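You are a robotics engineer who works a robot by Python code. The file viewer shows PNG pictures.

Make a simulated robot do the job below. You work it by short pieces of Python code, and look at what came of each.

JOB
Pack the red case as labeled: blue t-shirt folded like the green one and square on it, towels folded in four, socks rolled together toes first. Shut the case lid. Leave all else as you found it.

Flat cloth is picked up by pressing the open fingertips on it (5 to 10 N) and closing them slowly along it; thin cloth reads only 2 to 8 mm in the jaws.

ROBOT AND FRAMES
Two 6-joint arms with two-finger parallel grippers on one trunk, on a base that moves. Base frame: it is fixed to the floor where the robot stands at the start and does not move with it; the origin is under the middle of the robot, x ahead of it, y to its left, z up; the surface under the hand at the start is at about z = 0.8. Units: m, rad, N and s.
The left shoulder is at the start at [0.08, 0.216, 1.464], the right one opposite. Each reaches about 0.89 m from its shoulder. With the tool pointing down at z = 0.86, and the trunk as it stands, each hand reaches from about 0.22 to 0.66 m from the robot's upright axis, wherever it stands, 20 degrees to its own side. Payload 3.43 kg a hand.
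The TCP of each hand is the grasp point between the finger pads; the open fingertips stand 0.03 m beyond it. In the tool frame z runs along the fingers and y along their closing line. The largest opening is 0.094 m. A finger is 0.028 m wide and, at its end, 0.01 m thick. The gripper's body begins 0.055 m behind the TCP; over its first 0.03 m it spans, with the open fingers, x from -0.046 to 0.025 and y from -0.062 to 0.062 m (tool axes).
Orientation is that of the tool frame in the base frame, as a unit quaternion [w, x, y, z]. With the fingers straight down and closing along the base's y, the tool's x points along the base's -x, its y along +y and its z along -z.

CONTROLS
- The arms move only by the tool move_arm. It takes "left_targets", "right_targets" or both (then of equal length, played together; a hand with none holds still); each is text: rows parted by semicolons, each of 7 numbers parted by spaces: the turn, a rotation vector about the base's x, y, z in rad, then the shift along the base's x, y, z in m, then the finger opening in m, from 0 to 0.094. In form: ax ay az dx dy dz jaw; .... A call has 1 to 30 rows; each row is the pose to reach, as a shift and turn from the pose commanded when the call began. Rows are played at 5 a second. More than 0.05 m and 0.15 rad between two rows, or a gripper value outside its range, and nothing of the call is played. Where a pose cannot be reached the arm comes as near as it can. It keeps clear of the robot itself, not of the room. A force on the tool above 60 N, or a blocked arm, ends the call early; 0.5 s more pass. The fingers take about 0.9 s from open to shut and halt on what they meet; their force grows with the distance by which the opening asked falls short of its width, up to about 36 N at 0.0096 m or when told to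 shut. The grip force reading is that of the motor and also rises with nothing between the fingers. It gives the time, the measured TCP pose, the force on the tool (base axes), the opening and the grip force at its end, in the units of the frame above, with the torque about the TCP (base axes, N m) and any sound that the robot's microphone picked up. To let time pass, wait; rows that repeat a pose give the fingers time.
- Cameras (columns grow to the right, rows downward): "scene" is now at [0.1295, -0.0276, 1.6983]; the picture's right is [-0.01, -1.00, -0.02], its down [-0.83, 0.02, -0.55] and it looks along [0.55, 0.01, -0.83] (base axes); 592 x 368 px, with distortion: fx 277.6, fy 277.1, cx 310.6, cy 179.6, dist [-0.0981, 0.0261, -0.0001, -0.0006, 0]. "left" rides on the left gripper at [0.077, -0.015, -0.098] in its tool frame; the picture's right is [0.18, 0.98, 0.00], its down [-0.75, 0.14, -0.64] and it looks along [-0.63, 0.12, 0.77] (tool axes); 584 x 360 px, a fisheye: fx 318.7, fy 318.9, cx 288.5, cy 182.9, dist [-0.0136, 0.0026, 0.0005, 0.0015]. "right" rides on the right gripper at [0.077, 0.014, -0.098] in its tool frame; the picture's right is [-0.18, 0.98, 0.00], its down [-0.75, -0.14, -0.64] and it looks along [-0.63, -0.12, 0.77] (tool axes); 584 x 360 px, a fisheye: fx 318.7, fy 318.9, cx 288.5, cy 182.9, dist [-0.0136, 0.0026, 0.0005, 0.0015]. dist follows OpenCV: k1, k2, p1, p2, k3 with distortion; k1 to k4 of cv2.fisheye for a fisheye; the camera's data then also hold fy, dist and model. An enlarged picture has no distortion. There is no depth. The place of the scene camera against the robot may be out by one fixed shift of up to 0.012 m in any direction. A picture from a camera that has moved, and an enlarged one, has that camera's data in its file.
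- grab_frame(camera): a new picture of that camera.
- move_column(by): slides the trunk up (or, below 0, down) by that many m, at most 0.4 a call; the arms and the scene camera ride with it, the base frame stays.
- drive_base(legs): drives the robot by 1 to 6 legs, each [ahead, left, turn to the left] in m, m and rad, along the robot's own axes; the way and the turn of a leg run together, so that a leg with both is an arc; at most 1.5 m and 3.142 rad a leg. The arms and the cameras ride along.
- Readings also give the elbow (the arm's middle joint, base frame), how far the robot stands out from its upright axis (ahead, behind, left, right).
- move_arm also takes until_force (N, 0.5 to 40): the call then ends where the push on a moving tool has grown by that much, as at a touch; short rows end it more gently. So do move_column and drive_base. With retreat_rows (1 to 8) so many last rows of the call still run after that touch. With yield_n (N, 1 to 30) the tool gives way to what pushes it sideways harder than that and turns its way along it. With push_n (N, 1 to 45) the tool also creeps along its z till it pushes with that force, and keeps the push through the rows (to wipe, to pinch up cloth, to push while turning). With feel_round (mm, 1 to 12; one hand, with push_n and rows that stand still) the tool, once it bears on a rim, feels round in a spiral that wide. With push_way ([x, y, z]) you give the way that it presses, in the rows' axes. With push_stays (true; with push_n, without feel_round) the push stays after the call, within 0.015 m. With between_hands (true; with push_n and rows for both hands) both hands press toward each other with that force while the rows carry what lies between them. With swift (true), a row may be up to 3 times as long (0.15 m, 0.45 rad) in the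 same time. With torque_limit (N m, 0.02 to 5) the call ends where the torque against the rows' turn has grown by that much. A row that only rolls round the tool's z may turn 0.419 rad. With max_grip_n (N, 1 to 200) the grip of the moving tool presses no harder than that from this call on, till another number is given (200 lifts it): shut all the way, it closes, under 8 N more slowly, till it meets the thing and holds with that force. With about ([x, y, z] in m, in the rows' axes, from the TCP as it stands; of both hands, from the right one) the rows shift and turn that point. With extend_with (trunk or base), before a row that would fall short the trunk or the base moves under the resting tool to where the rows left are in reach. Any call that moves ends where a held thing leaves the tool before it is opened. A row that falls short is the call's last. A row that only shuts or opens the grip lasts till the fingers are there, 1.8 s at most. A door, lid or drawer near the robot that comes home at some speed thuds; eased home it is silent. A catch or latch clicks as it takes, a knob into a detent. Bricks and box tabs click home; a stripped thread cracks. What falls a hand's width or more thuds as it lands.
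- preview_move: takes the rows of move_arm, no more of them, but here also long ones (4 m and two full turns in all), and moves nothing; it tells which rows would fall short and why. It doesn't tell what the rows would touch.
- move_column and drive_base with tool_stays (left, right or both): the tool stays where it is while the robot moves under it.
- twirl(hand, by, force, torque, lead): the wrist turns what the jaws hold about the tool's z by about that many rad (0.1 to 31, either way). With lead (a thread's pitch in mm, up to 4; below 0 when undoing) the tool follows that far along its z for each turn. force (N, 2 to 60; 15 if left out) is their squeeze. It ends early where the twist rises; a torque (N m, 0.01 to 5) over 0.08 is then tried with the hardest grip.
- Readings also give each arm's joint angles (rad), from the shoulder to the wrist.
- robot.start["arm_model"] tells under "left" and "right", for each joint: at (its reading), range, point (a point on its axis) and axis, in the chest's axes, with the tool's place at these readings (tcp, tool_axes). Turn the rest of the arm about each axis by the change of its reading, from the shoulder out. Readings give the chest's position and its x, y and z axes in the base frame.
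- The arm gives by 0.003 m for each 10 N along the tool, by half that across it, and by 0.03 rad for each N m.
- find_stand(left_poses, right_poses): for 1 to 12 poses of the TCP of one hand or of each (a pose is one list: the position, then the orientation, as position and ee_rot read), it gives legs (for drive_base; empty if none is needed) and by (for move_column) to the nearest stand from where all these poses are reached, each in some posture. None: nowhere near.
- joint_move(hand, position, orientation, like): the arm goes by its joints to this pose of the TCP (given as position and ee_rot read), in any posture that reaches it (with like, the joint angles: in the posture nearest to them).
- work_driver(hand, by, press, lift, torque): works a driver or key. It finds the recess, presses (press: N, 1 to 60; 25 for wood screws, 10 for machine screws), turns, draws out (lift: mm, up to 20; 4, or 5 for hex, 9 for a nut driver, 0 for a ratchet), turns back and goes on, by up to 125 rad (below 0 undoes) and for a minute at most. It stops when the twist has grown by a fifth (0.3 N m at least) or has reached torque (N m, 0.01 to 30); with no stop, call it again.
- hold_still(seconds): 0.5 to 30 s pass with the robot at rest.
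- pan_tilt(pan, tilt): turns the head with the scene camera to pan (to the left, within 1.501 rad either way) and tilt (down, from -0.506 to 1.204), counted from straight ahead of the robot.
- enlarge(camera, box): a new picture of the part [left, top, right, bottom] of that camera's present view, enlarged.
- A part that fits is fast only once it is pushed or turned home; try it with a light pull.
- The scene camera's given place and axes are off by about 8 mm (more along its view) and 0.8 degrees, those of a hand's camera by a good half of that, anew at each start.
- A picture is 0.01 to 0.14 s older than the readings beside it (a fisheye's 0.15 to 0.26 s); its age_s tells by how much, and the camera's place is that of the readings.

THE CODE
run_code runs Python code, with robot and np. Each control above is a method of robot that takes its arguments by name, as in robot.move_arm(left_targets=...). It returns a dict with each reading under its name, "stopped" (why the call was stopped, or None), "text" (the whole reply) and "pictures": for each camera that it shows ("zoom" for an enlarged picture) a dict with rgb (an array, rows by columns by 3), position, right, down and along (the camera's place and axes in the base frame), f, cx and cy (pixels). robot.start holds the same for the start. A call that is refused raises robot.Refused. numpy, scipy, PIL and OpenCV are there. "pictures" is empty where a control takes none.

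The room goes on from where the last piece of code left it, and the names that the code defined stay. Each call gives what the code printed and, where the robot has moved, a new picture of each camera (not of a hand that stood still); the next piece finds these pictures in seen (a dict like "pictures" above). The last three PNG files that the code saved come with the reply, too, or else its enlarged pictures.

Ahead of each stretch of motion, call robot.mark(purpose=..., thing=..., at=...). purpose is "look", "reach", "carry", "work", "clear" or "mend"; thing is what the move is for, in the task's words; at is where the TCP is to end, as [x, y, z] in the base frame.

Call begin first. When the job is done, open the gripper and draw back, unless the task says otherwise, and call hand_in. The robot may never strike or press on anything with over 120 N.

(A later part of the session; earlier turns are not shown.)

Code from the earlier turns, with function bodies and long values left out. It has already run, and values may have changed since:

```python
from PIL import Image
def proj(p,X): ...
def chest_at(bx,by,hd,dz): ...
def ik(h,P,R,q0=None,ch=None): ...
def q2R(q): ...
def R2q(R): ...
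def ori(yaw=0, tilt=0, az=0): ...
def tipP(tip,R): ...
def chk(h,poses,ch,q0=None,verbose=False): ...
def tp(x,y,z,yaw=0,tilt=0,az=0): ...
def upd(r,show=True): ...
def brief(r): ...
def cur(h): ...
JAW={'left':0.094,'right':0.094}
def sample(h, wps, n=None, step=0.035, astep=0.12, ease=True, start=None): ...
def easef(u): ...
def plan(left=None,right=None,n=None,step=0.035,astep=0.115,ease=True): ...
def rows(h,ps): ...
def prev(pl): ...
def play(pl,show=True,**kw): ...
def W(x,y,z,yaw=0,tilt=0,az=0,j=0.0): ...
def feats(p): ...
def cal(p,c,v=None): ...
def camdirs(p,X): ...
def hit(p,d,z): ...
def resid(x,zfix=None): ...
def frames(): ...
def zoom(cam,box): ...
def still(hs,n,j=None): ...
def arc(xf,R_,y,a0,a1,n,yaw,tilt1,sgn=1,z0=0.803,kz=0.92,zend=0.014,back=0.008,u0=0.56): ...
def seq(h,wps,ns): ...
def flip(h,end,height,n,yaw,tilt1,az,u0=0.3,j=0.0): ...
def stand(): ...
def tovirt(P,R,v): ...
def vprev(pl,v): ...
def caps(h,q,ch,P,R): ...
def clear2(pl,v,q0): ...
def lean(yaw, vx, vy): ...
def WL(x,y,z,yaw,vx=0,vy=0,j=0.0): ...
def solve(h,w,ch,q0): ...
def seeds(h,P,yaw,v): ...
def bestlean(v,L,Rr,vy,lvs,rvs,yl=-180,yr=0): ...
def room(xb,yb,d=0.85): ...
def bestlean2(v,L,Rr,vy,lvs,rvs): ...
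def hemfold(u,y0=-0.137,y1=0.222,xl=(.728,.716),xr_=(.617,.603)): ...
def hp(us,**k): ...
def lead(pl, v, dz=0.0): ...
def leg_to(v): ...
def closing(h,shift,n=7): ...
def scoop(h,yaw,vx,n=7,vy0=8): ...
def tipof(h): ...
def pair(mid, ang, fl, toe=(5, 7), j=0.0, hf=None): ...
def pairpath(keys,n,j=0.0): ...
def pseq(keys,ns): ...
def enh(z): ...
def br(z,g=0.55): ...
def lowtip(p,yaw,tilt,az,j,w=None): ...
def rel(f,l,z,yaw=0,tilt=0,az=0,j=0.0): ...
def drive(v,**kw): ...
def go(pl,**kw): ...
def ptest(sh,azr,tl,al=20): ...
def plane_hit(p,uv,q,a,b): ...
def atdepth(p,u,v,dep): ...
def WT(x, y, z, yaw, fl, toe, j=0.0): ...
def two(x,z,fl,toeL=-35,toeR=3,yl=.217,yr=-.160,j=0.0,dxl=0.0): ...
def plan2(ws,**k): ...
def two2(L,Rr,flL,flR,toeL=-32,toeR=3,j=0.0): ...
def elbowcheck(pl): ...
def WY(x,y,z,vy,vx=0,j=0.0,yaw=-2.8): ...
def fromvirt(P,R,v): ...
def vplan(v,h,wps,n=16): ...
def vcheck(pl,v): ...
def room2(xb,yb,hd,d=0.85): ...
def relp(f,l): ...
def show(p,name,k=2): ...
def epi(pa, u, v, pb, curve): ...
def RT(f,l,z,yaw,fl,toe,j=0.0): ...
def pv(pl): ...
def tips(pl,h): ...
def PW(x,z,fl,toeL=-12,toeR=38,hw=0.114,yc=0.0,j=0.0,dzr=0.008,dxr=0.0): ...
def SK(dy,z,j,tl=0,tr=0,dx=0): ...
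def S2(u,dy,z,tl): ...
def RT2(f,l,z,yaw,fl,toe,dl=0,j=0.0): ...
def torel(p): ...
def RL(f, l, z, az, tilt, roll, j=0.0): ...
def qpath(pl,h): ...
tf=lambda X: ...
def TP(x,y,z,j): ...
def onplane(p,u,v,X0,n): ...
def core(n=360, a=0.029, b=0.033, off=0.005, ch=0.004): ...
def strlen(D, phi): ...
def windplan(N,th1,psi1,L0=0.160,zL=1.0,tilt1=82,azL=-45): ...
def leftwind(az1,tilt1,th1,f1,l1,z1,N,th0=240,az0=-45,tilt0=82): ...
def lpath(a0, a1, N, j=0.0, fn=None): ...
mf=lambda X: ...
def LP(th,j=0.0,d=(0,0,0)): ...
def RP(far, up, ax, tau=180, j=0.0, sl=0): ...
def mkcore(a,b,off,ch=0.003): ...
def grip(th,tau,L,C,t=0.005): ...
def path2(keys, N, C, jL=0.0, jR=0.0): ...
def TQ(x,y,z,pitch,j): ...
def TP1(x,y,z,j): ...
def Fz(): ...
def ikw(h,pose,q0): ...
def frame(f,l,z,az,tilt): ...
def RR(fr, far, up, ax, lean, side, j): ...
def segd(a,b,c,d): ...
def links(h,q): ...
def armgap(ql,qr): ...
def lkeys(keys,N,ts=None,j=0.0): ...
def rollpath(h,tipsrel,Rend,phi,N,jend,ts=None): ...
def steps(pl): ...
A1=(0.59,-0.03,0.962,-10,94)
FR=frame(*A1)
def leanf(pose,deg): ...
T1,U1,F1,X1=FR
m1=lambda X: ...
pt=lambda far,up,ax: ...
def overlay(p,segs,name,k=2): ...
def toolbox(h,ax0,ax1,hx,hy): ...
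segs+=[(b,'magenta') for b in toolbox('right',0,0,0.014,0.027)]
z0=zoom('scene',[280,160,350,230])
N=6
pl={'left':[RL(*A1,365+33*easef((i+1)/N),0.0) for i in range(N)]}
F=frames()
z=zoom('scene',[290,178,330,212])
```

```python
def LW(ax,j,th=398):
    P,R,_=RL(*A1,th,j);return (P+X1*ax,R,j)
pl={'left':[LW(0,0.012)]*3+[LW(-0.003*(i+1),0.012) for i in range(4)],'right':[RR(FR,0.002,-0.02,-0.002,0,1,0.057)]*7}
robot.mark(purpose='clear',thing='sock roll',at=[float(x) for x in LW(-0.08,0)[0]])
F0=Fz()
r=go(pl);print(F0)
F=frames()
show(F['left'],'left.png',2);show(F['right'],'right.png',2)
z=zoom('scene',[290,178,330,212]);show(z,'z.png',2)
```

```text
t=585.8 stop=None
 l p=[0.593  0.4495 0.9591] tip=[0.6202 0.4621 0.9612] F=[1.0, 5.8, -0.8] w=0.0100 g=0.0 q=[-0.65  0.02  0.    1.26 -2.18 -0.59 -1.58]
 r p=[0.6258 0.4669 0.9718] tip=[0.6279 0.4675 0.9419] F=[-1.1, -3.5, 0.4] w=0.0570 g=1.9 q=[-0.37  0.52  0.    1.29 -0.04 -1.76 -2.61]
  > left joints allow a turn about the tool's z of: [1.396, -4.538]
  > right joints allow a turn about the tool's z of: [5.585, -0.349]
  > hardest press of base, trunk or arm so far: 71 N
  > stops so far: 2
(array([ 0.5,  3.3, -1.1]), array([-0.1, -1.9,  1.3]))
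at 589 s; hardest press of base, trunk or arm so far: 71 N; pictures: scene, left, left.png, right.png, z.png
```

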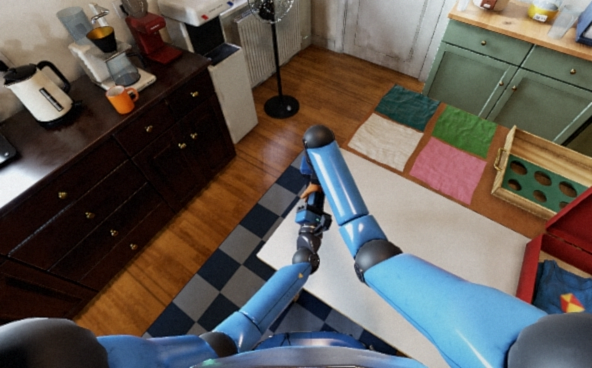

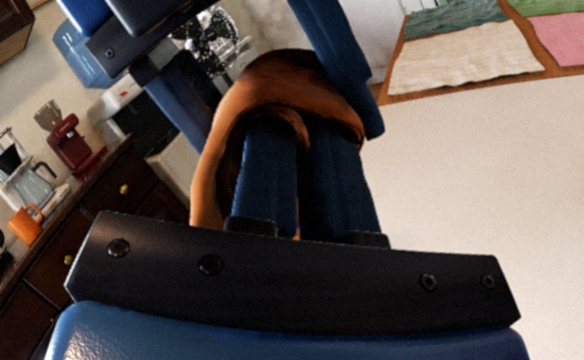

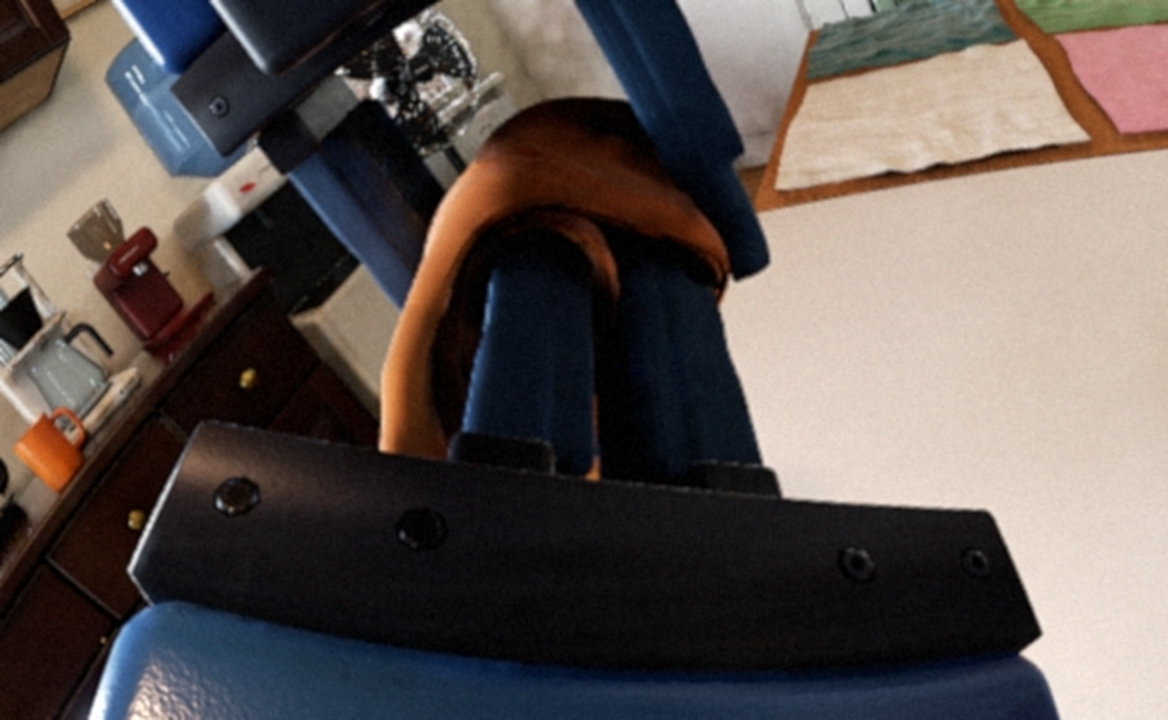

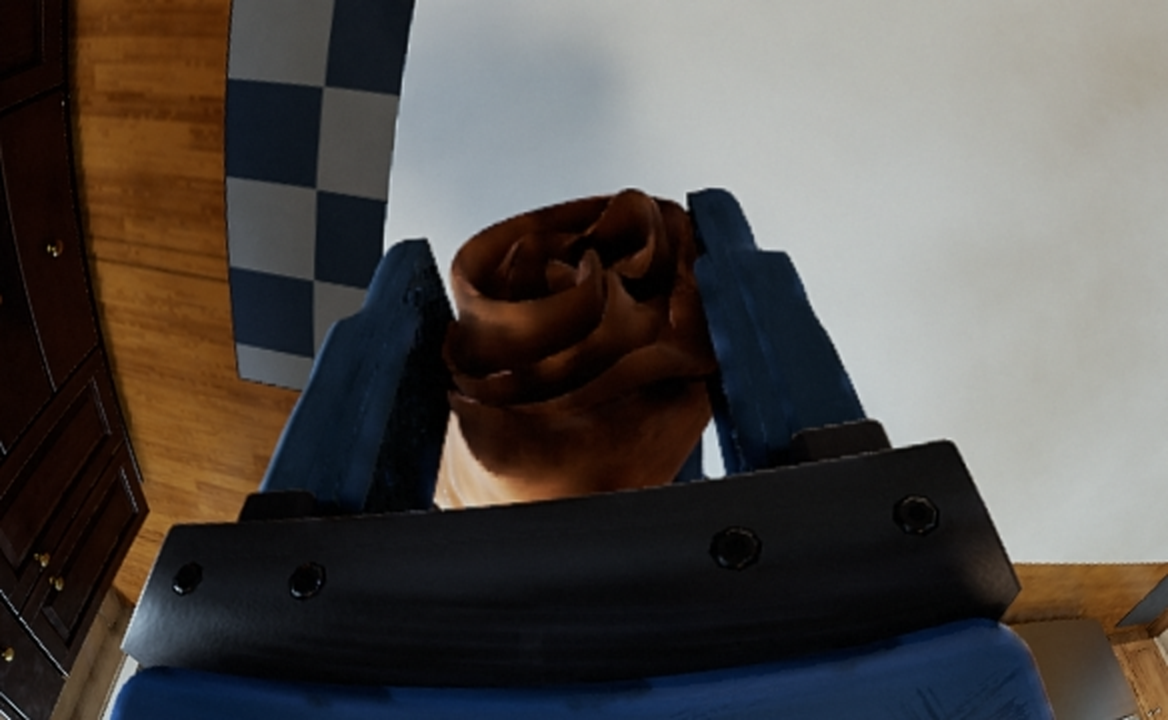

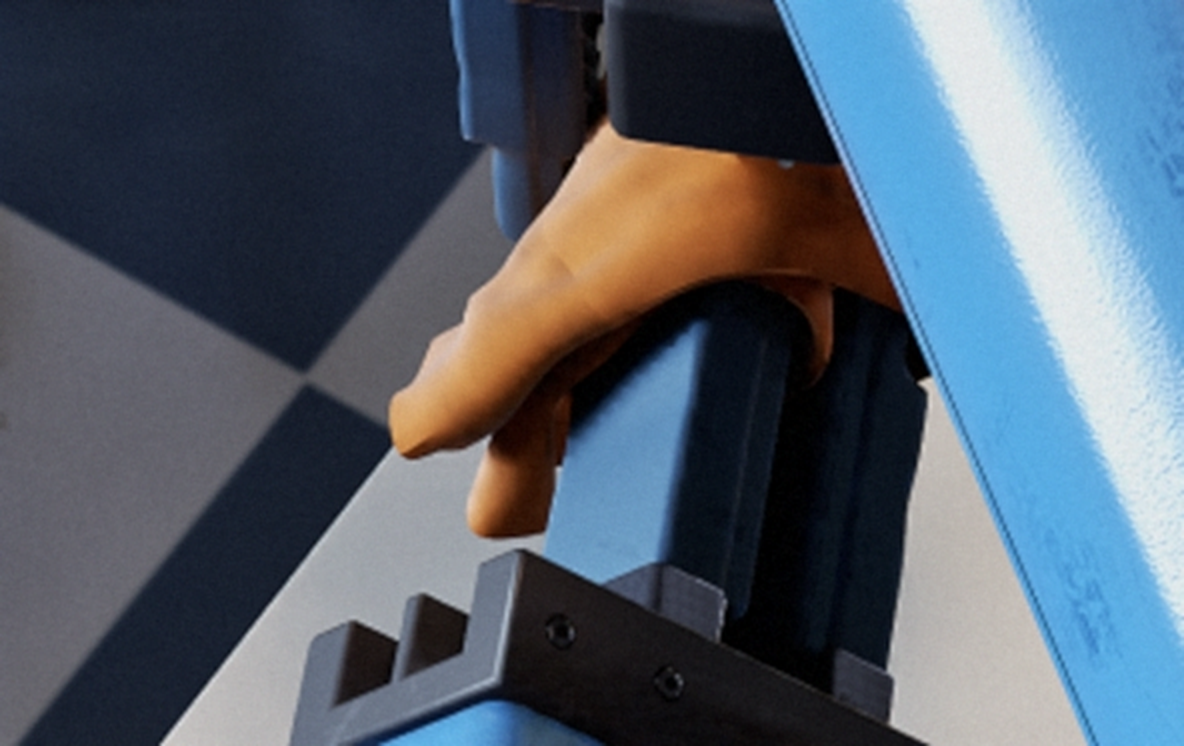

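```python
pl={'left':[LW(-0.012-0.0022*min(i+1,3),0.012) for i in range(7)],'right':[RR(FR,0.002,-0.02,-0.002,0,1,j) for j in (0.054,0.051,0.048,0.044,0.040,0.037,0.037)]}
robot.mark(purpose='reach',thing='sock roll',at=[float(x) for x in pl['right'][-1][0]])
r=go(pl);print(m1(tipof('left')),m1(tipof('right')))
F=frames()
show(F['left'],'left.png',2);show(F['right'],'right.png',2)
z=zoom('scene',[290,178,330,212]);show(z,'z.png',2)
```

```text
t=592.1 stop=None
 l p=[0.5846 0.4447 0.9578] tip=[0.6119 0.457  0.9599] F=[-1.4, 0.1, -0.5] w=0.0107 g=0.0 q=[-0.66  0.    0.    1.28 -2.17 -0.6  -1.58]
 r p=[0.6273 0.4682 0.9726] tip=[0.6293 0.4693 0.9427] F=[2.2, 1.6, 0.0] w=0.0374 g=3.0 q=[-0.36  0.52  0.    1.29 -0.03 -1.75 -2.61]
  > left joints allow a turn about the tool's z of: [1.396, -4.538]
  > right joints allow a turn about the tool's z of: [5.585, -0.349]
  > hardest press of base, trunk or arm so far: 71 N
  > stops so far: 2
[-0.001  -0.0007 -0.0205] [ 0.0028 -0.0193 -0.0008]
at 592 s; hardest press of base, trunk or arm so far: 71 N; pictures: scene, right, left, left.png, right.png, z.png
```

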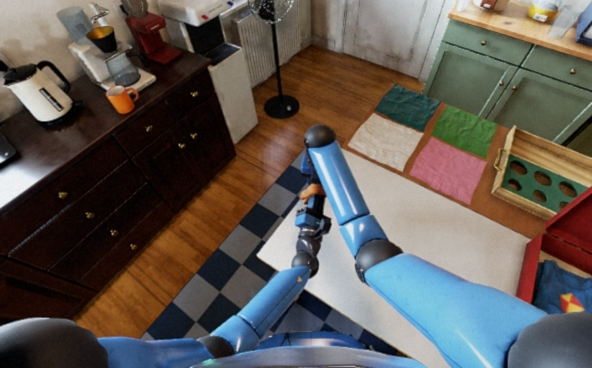

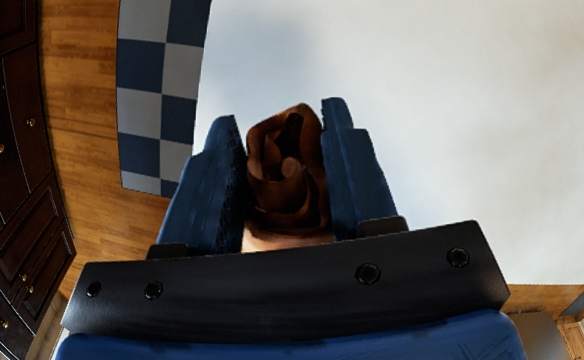

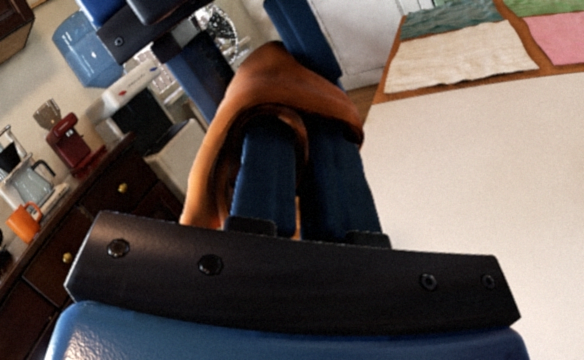

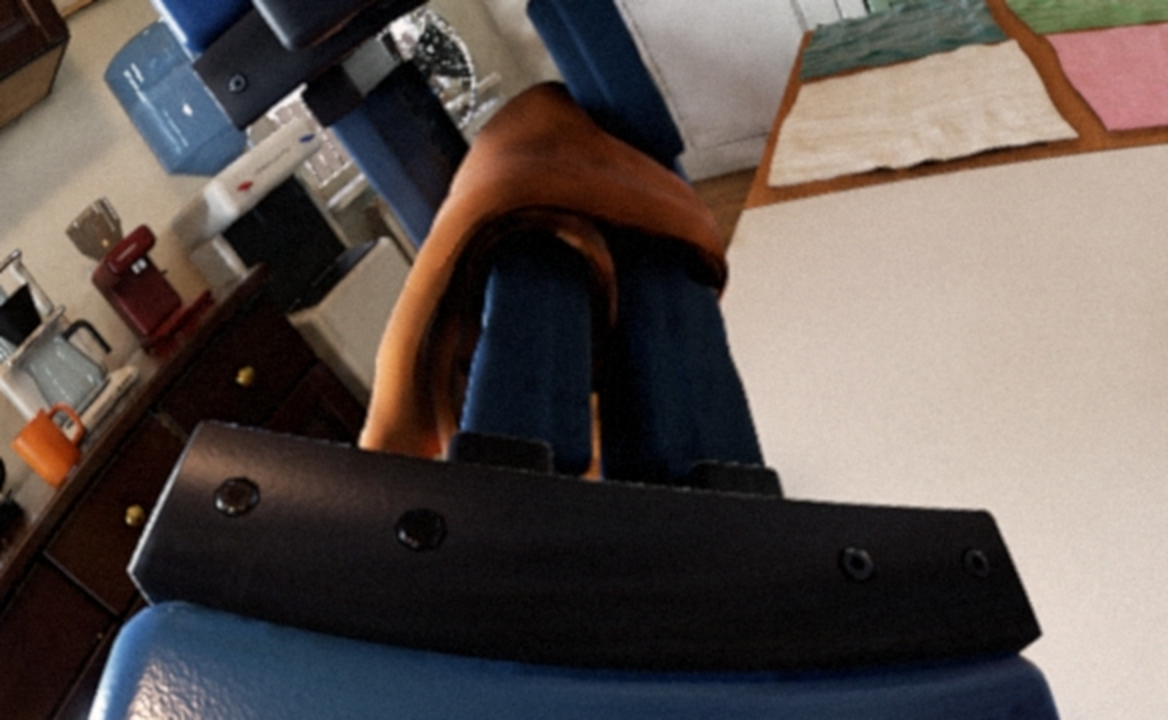

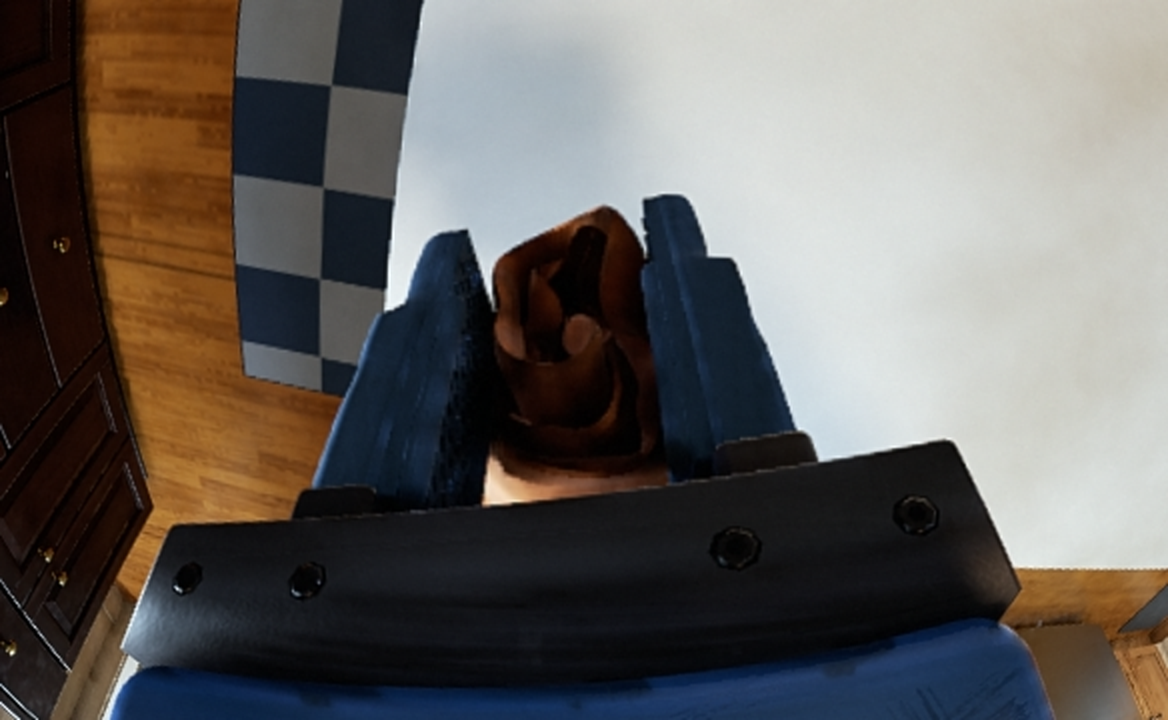

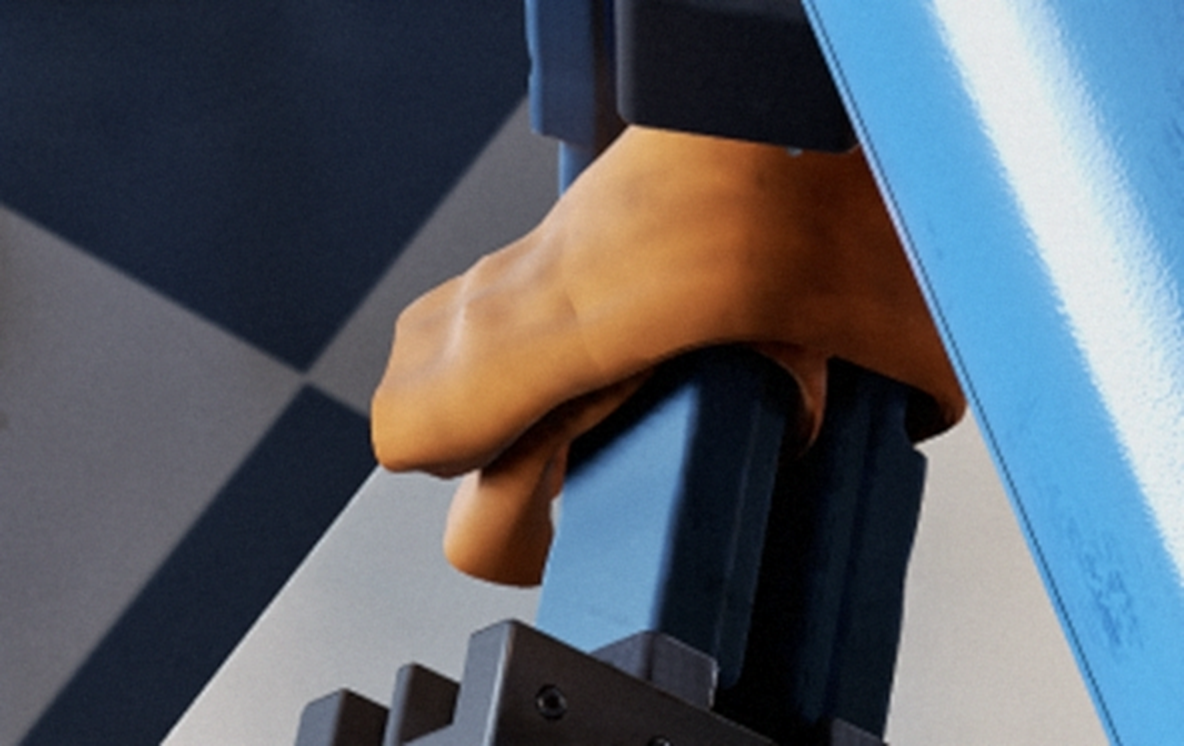

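```python
robot.mark(purpose='reach',thing='sock roll',at=[float(x) for x in cur('right')[0]])
r=go({'right':[RR(FR,0.0015,-0.02,-0.002,0,1,j) for j in (0.033,0.029,0.025,0.025,0.025)]})
if r['right_finger_force']<8:
    r=go({'right':[RR(FR,0.0015,-0.02,-0.002,0,1,j) for j in (0.021,0.021,0.021)]})
F=frames();show(F['right'],'right0.png',2)
robot.mark(purpose='clear',thing='sock roll',at=[float(x) for x in LW(-0.09,0)[0]])
r=go({'left':[LW(-0.0195-0.0025*(i+1),0.012,398-3*(i+1)) for i in range(5)]});print(m1(tipof('left')),m1(tipof('right')))
F=frames()
show(F['left'],'left.png',2);show(F['right'],'right.png',2)
z=zoom('scene',[290,180,330,214]);show(z,'z.png',2)
```

```text
t=593.4 stop=None
 l p=[0.5835 0.4444 0.9575] tip=[0.6107 0.4568 0.9596] F=[-3.2, -2.0, -0.3] w=0.0104 g=0.1 q=[-0.66 -0.    0.    1.29 -2.17 -0.6  -1.58]
 r p=[0.6276 0.4672 0.9722] tip=[0.6294 0.468  0.9423] F=[3.8, 3.8, 0.2] w=0.0263 g=3.9 q=[-0.36  0.53  0.    1.29 -0.04 -1.76 -2.61]
  > right joints allow a turn about the tool's z of: [5.585, -0.349]
  > hardest press of base, trunk or arm so far: 71 N
  > stops so far: 2
t=594.8 stop=None
 l p=[0.5831 0.4445 0.9573] tip=[0.6103 0.4569 0.9594] F=[-4.7, -0.8, -0.3] w=0.0104 g=0.0 q=[-0.66 -0.    0.    1.29 -2.17 -0.6  -1.58]
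 r p=[0.6274 0.4672 0.9721] tip=[0.6293 0.4681 0.9422] F=[4.9, 3.4, 0.5] w=0.0229 g=5.6 q=[-0.36  0.52  0.    1.29 -0.04 -1.75 -2.62]
  > right joints allow a turn about the tool's z of: [5.585, -0.349]
  > hardest press of base, trunk or arm so far: 71 N
  > stops so far: 2
t=598.6 stop=stopped in row 5 (right hand): the held thing left the tool; the commanded pose is now the measured one
 l p=[0.5755 0.4414 0.9585] tip=[0.6027 0.454  0.9605] F=[0.4, 2.7, -2.0] w=0.0115 g=0.1 q=[-0.68 -0.03  0.    1.32 -2.13 -0.61 -1.36]
 r p=[0.6251 0.4656 0.9716] tip=[0.627  0.4664 0.9417] F=[0.7, -0.5, 0.5] w=0.0211 g=0.1 q=[-0.36  0.52  0.    1.3  -0.04 -1.76 -2.62]
  > left joints allow a turn about the tool's z of: [1.571, -4.363]
  > hardest press of base, trunk or arm so far: 71 N
  > stops so far: 2
  > stopped in row 5 (right hand): the held thing left the tool; the commanded pose is now the measured one
Traceback (most recent call last):
  File "code226", line 8, in <module>
    r=go({'left':[LW(-0.0195-0.0025*(i+1),0.012,398-3*(i+1)) for i in range(5)]});print(m1(tipof('left')),m1(tipof('right')))
  File "code86", line 16, in go
    if r['stopped'] and 'until_force' not in kw: raise RuntimeError(r['stopped'])
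                                                 ^^^^^^^^^^^^^^^^^^^^^^^^^^^^^^^^
RuntimeError: stopped in row 5 (right hand): the held thing left the tool; the commanded pose is now the measured one
at 599 s; hardest press of base, trunk or arm so far: 71 N; pictures: scene, right, left, right0.png
```

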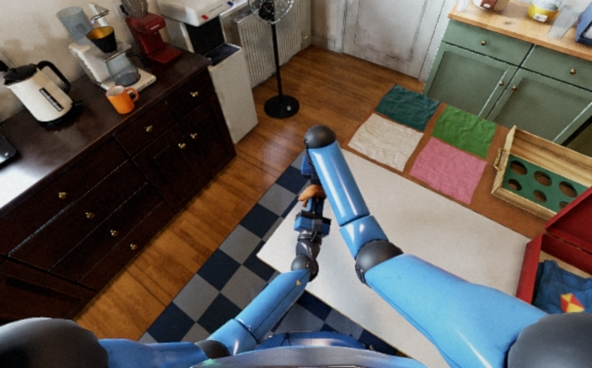

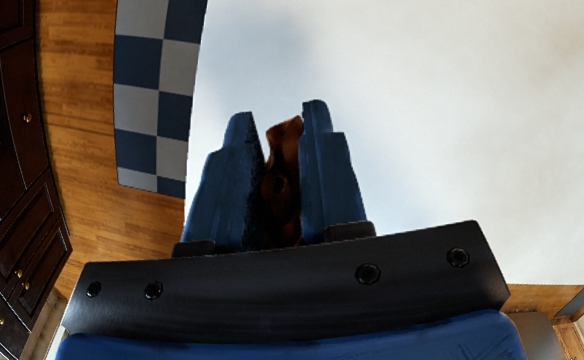

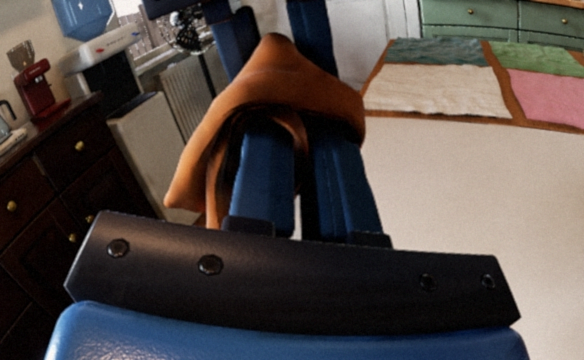

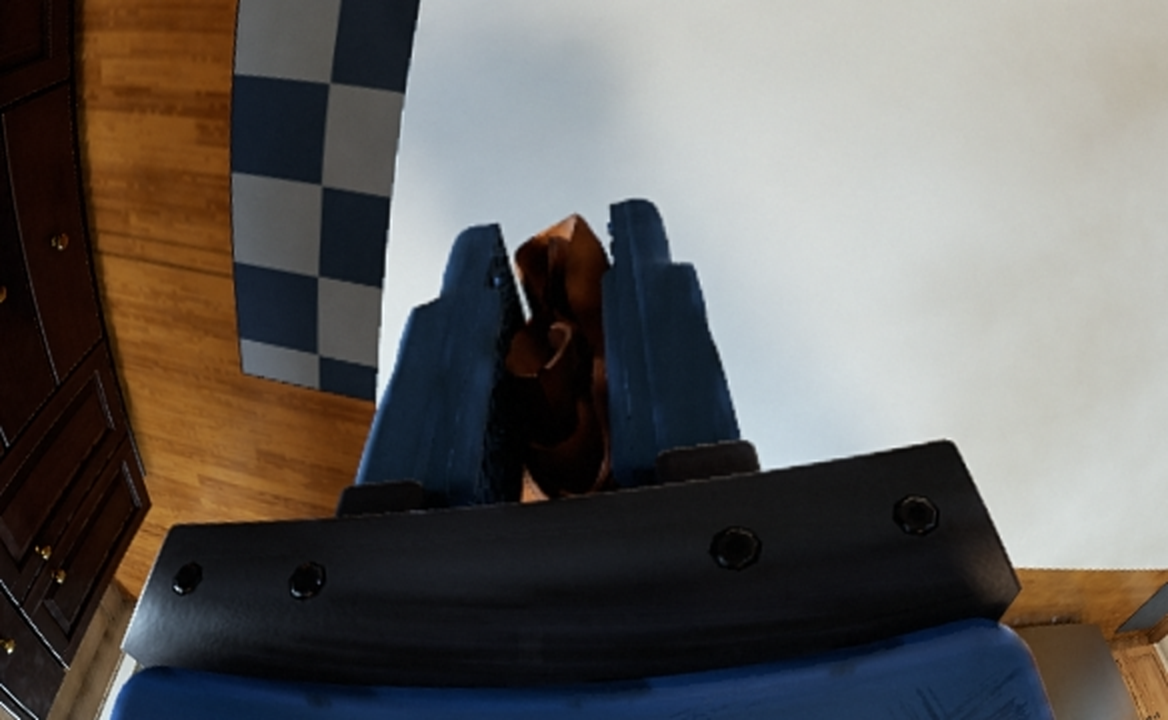

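```python
print(m1(tipof('left')),m1(tipof('right')),JAW)
F=frames()
show(F['left'],'left.png',2)
zr=zoom('right',[215,90,365,260]);im=Image.fromarray((255*(zr['rgb']/255.)**0.55).astype('uint8'));im=im.resize((im.width*2,im.height*2),Image.LANCZOS);im.save('right.png')
z=zoom('scene',[290,180,330,214]);show(z,'z.png',2)
```

```text
[ 0.      0.0006 -0.03  ] [ 0.0011 -0.0201 -0.0042] {'left': 0.012, 'right': 0.021}
at 601 s; hardest press of base, trunk or arm so far: 71 N; pictures: left.png, right.png, z.png
```

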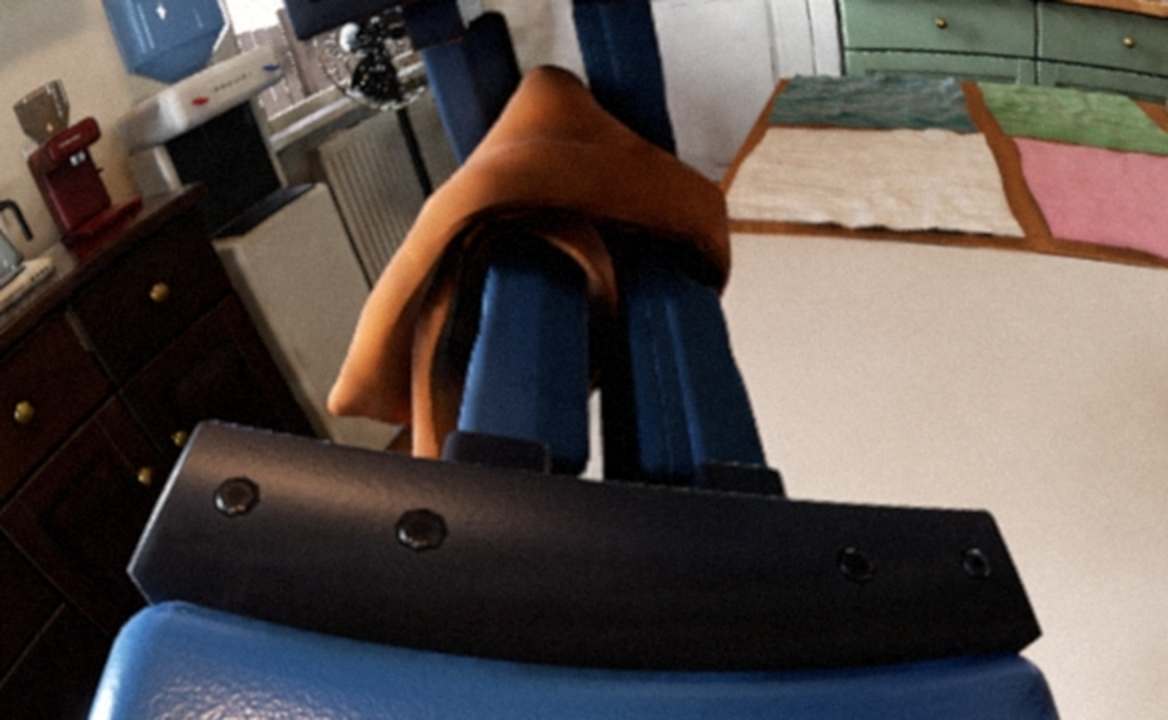

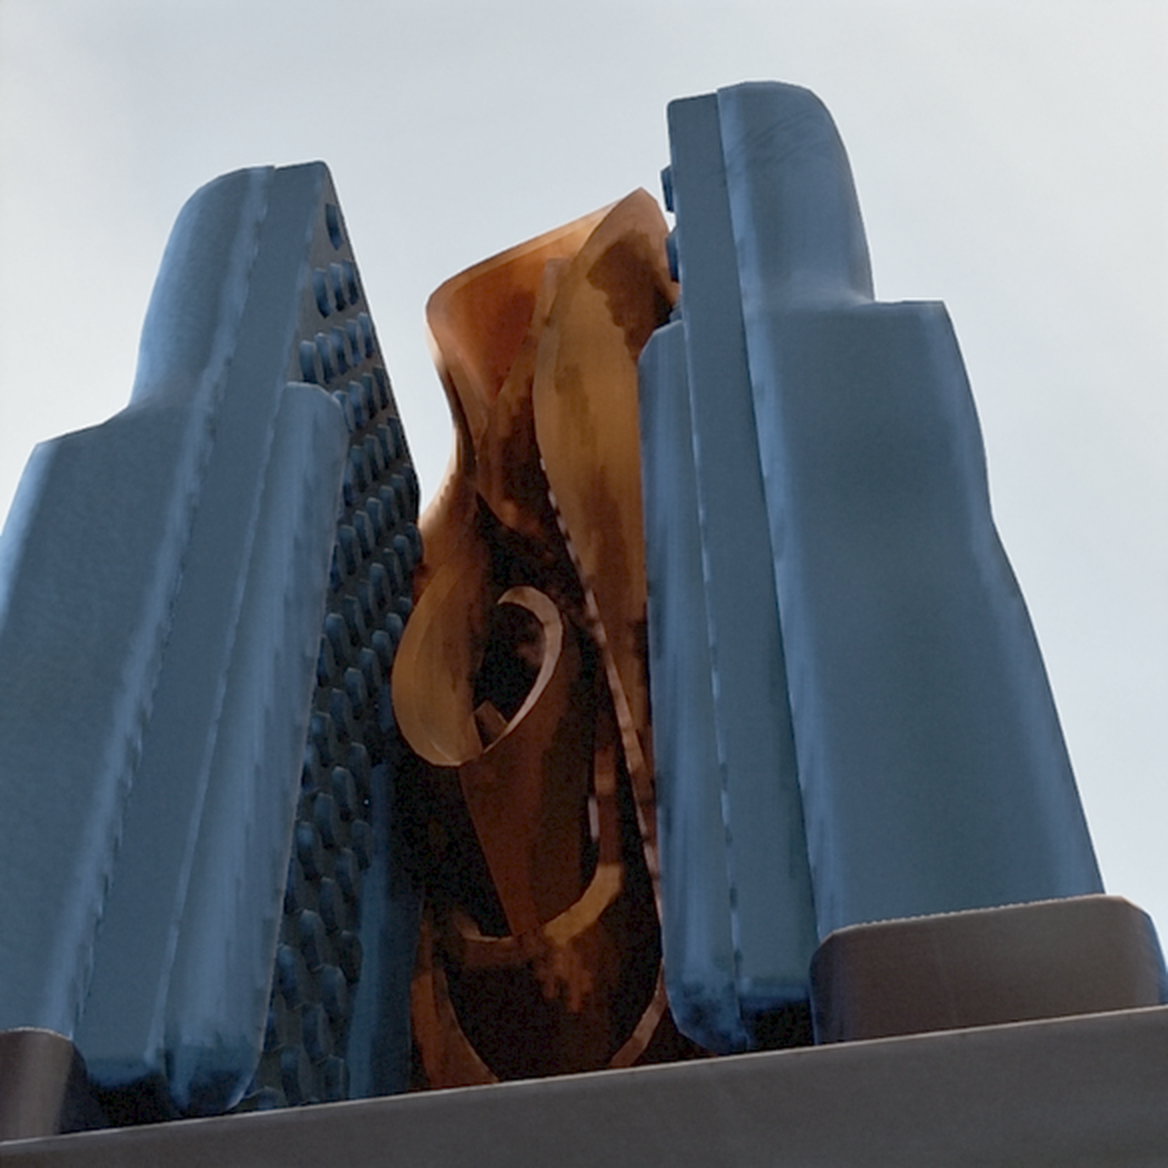

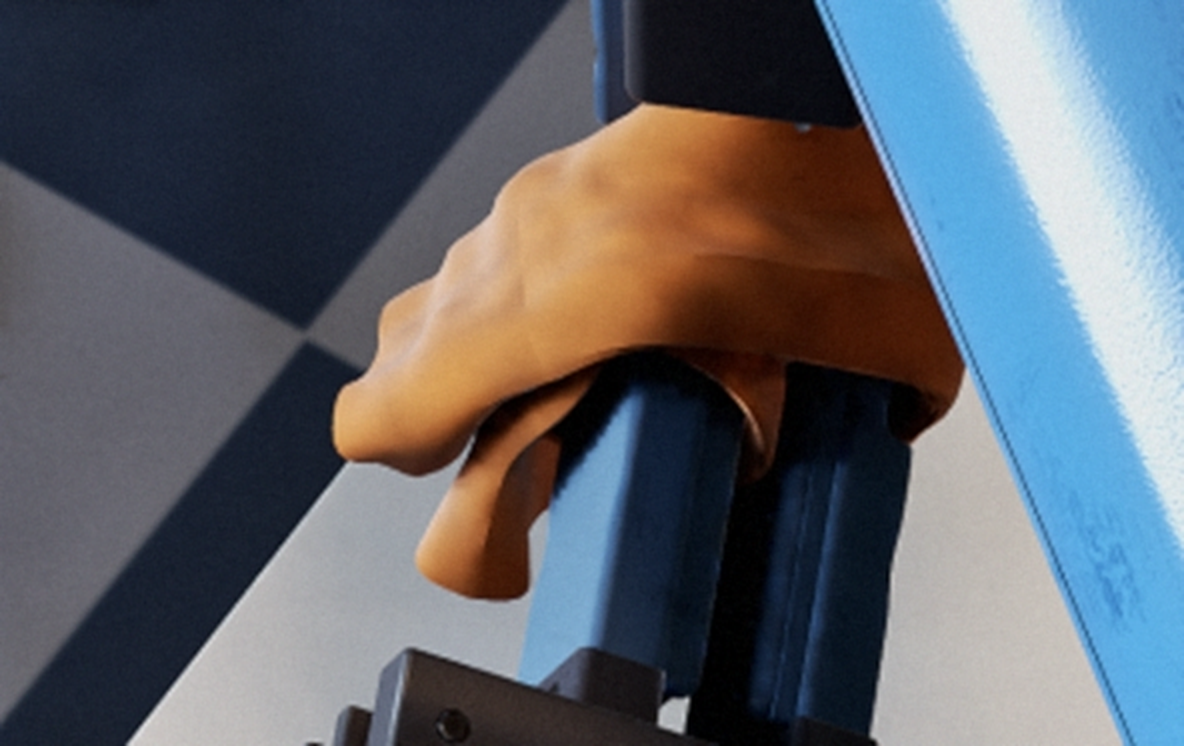

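```python
Pr,Rr=cur('right')
pl={'left':[LW(a,0.012,386) for a in (-0.03,-0.03,-0.029,-0.026,-0.023,-0.023)],'right':[RR(FR,0.001,-0.022,-0.003,0,1,j) for j in (0.035,0.046,0.046,0.046,0.046,0.042)]}
robot.mark(purpose='mend',thing='sock roll',at=[float(x) for x in pl['right'][-1][0]])
r=go(pl)
F=frames();show(F['right'],'right0.png',2)
r=go({'right':[RR(FR,0.001,-0.022,-0.003,0,1,j) for j in (0.034,0.026,0.018,0.010,0.0,0.0,0.0)]})
print(m1(tipof('left')),m1(tipof('right')))
F=frames()
show(F['left'],'left.png',2)
zr=zoom('right',[215,90,365,260]);im=Image.fromarray((255*(zr['rgb']/255.)**0.55).astype('uint8'));im=im.resize((int(im.width*1.5),int(im.height*1.5)),Image.LANCZOS);im.save('right.png')
```

```text
t=602.9 stop=None
 l p=[0.5816 0.4445 0.9581] tip=[0.6088 0.4569 0.9602] F=[-0.3, 3.1, -1.4] w=0.0115 g=0.0 q=[-0.66 -0.01  0.    1.3  -2.16 -0.6  -1.38]
 r p=[0.6264 0.4662 0.9698] tip=[0.6282 0.467  0.9399] F=[0.4, -0.5, 0.4] w=0.0422 g=0.5 q=[-0.36  0.52  0.    1.29 -0.04 -1.75 -2.62]
  > left joints allow a turn about the tool's z of: [1.571, -4.363]
  > right joints allow a turn about the tool's z of: [5.585, -0.349]
  > hardest press of base, trunk or arm so far: 71 N
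  > stops so far: 2
t=607.7 stop=None
 l p=[0.5808 0.4439 0.9582] tip=[0.608  0.4563 0.9604] F=[-2.4, 1.3, -0.9] w=0.0107 g=0.1 q=[-0.66 -0.01  0.    1.3  -2.17 -0.6  -1.38]
 r p=[0.6263 0.466  0.9699] tip=[0.6283 0.4669 0.94  ] F=[3.0, 1.4, -0.3] w=0.0129 g=32.2 q=[-0.36  0.52  0.    1.3  -0.04 -1.75 -2.61]
  > right joints allow a turn about the tool's z of: [5.585, -0.349]
  > hardest press of base, trunk or arm so far: 71 N
  > stops so far: 2
[-0.0001  0.0001 -0.0242] [ 0.001  -0.0219 -0.0028]
at 611 s; hardest press of base, trunk or arm so far: 71 N; pictures: scene, right, left, right0.png, left.png, right.png
```

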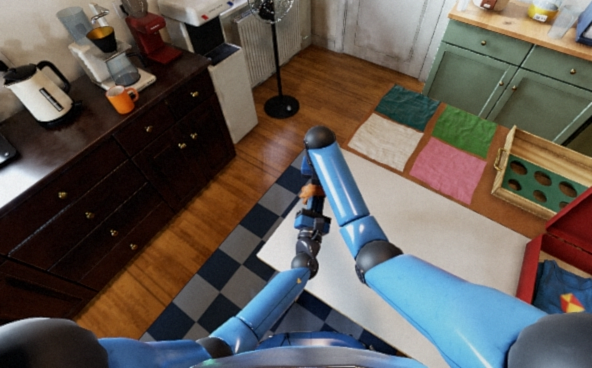

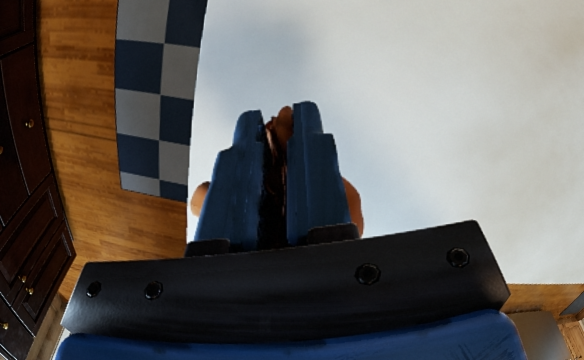

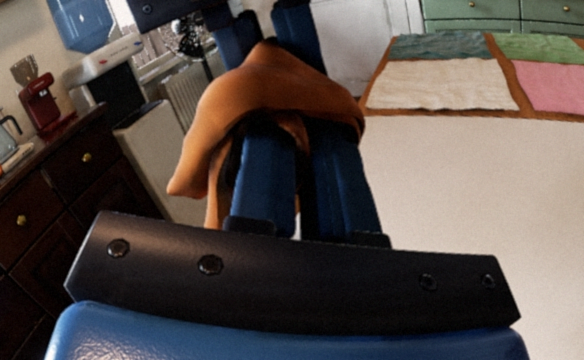

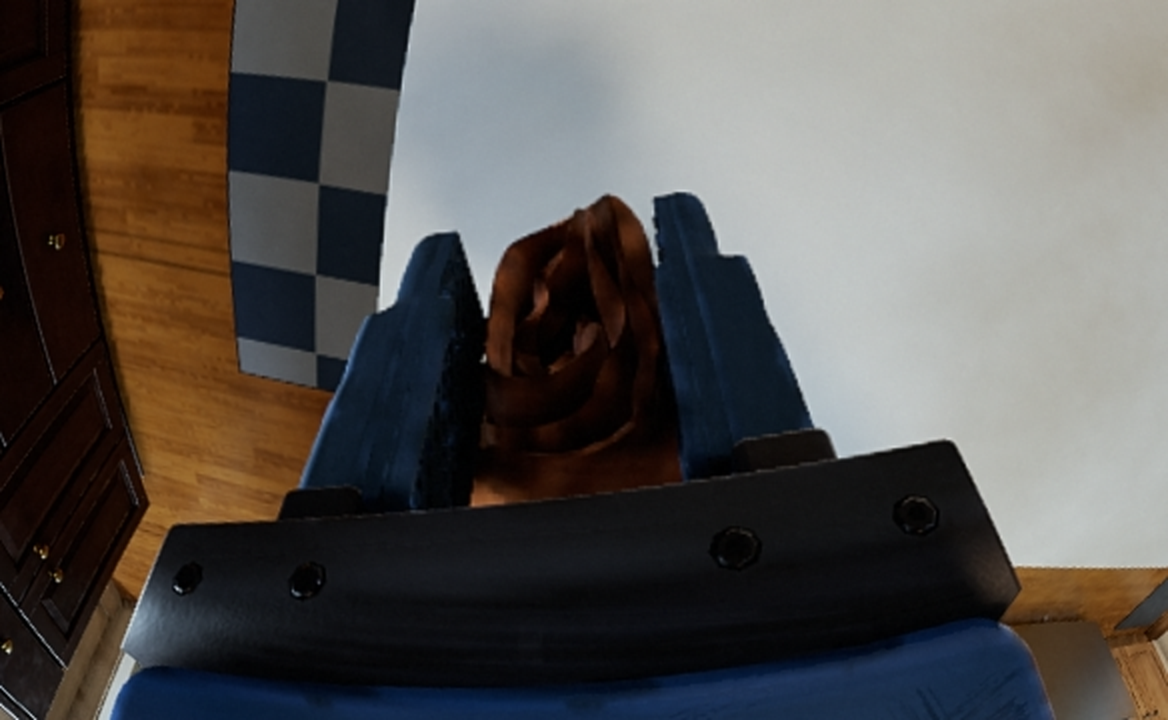

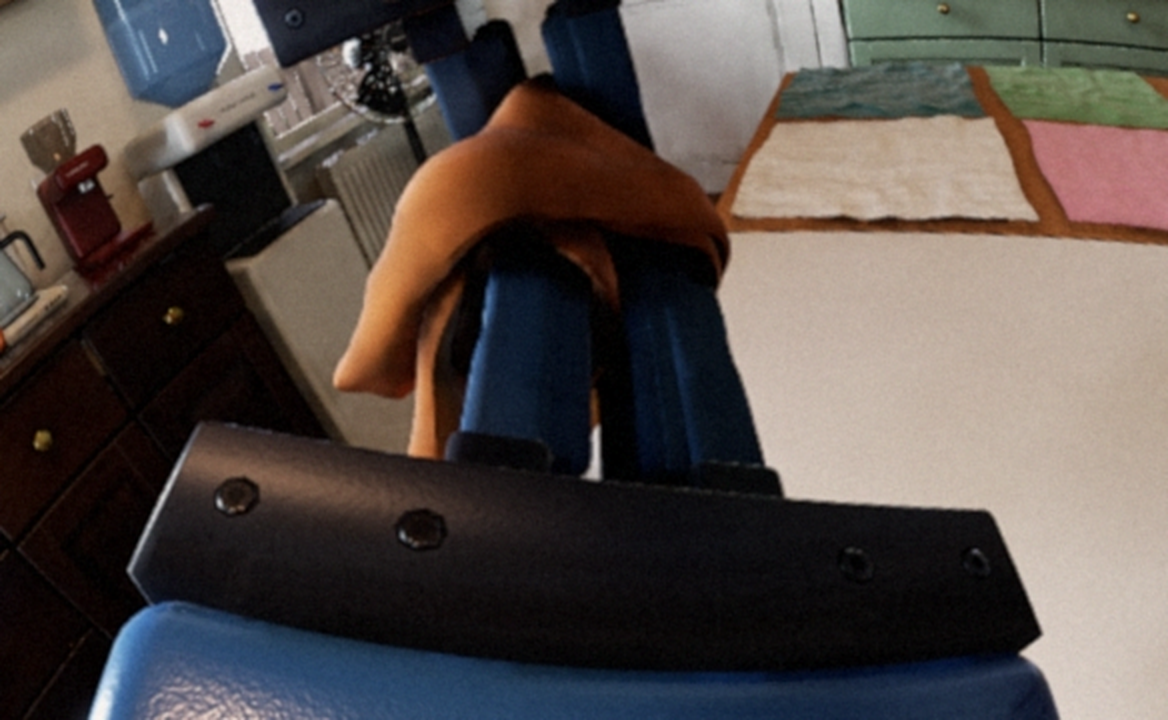

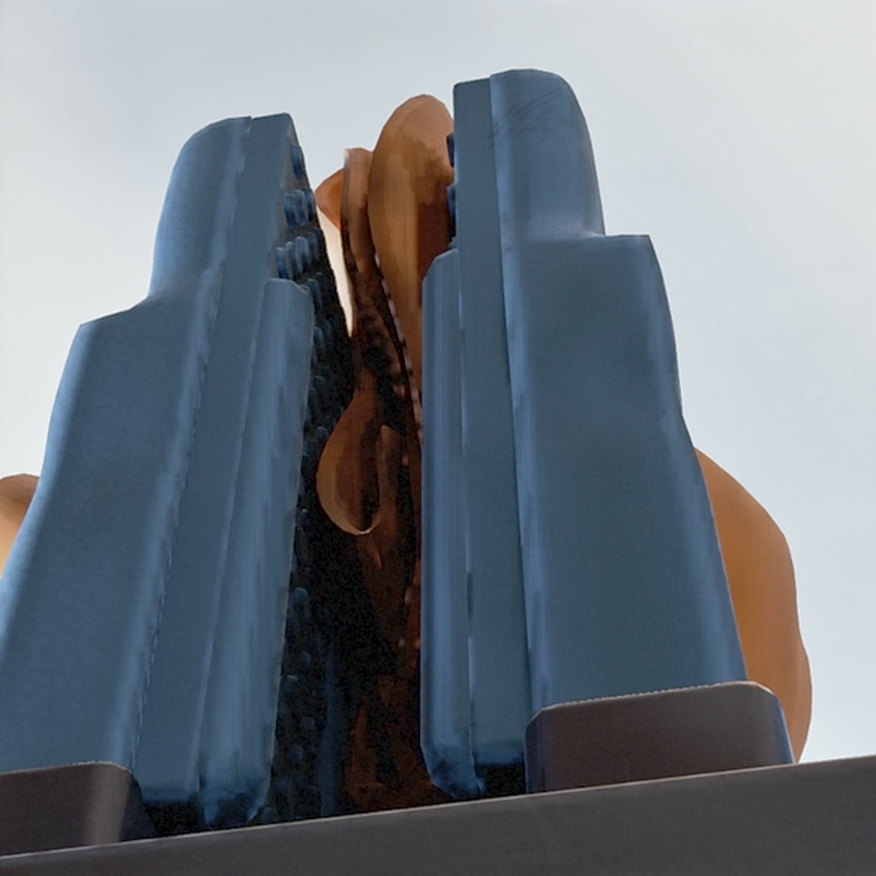

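```python
robot.mark(purpose='clear',thing='sock roll',at=[float(x) for x in LW(-0.09,0)[0]])
r=go({'left':[LW(-0.023-0.003*(i+1),0.012,386) for i in range(5)]});print(m1(tipof('left')),m1(tipof('right')))
F=frames()
show(F['left'],'left.png',2)
zr=zoom('right',[175,90,395,260]);im=Image.fromarray((255*(zr['rgb']/255.)**0.55).astype('uint8'));im=im.resize((int(im.width*1.5),int(im.height*1.5)),Image.LANCZOS);im.save('right.png')
z=zoom('scene',[290,180,330,214]);show(z,'z.png',2)
```

```text
t=613.1 stop=None
 l p=[0.5702 0.4387 0.9579] tip=[0.5974 0.4513 0.96  ] F=[3.4, 2.9, -0.6] w=0.0115 g=0.1 q=[-0.69 -0.04  0.    1.33 -2.13 -0.62 -1.41]
 r p=[0.6248 0.4654 0.9693] tip=[0.6268 0.4663 0.9394] F=[-1.9, -1.4, -0.5] w=0.0126 g=31.2 q=[-0.37  0.52  0.    1.3  -0.04 -1.75 -2.61]
  > left joints allow a turn about the tool's z of: [1.571, -4.363]
  > hardest press of base, trunk or arm so far: 71 N
  > stops so far: 2
[-0.0002  0.0005 -0.036 ] [ 0.0011 -0.0224 -0.0045]
at 617 s; hardest press of base, trunk or arm so far: 71 N; pictures: scene, left, left.png, right.png, z.png
```

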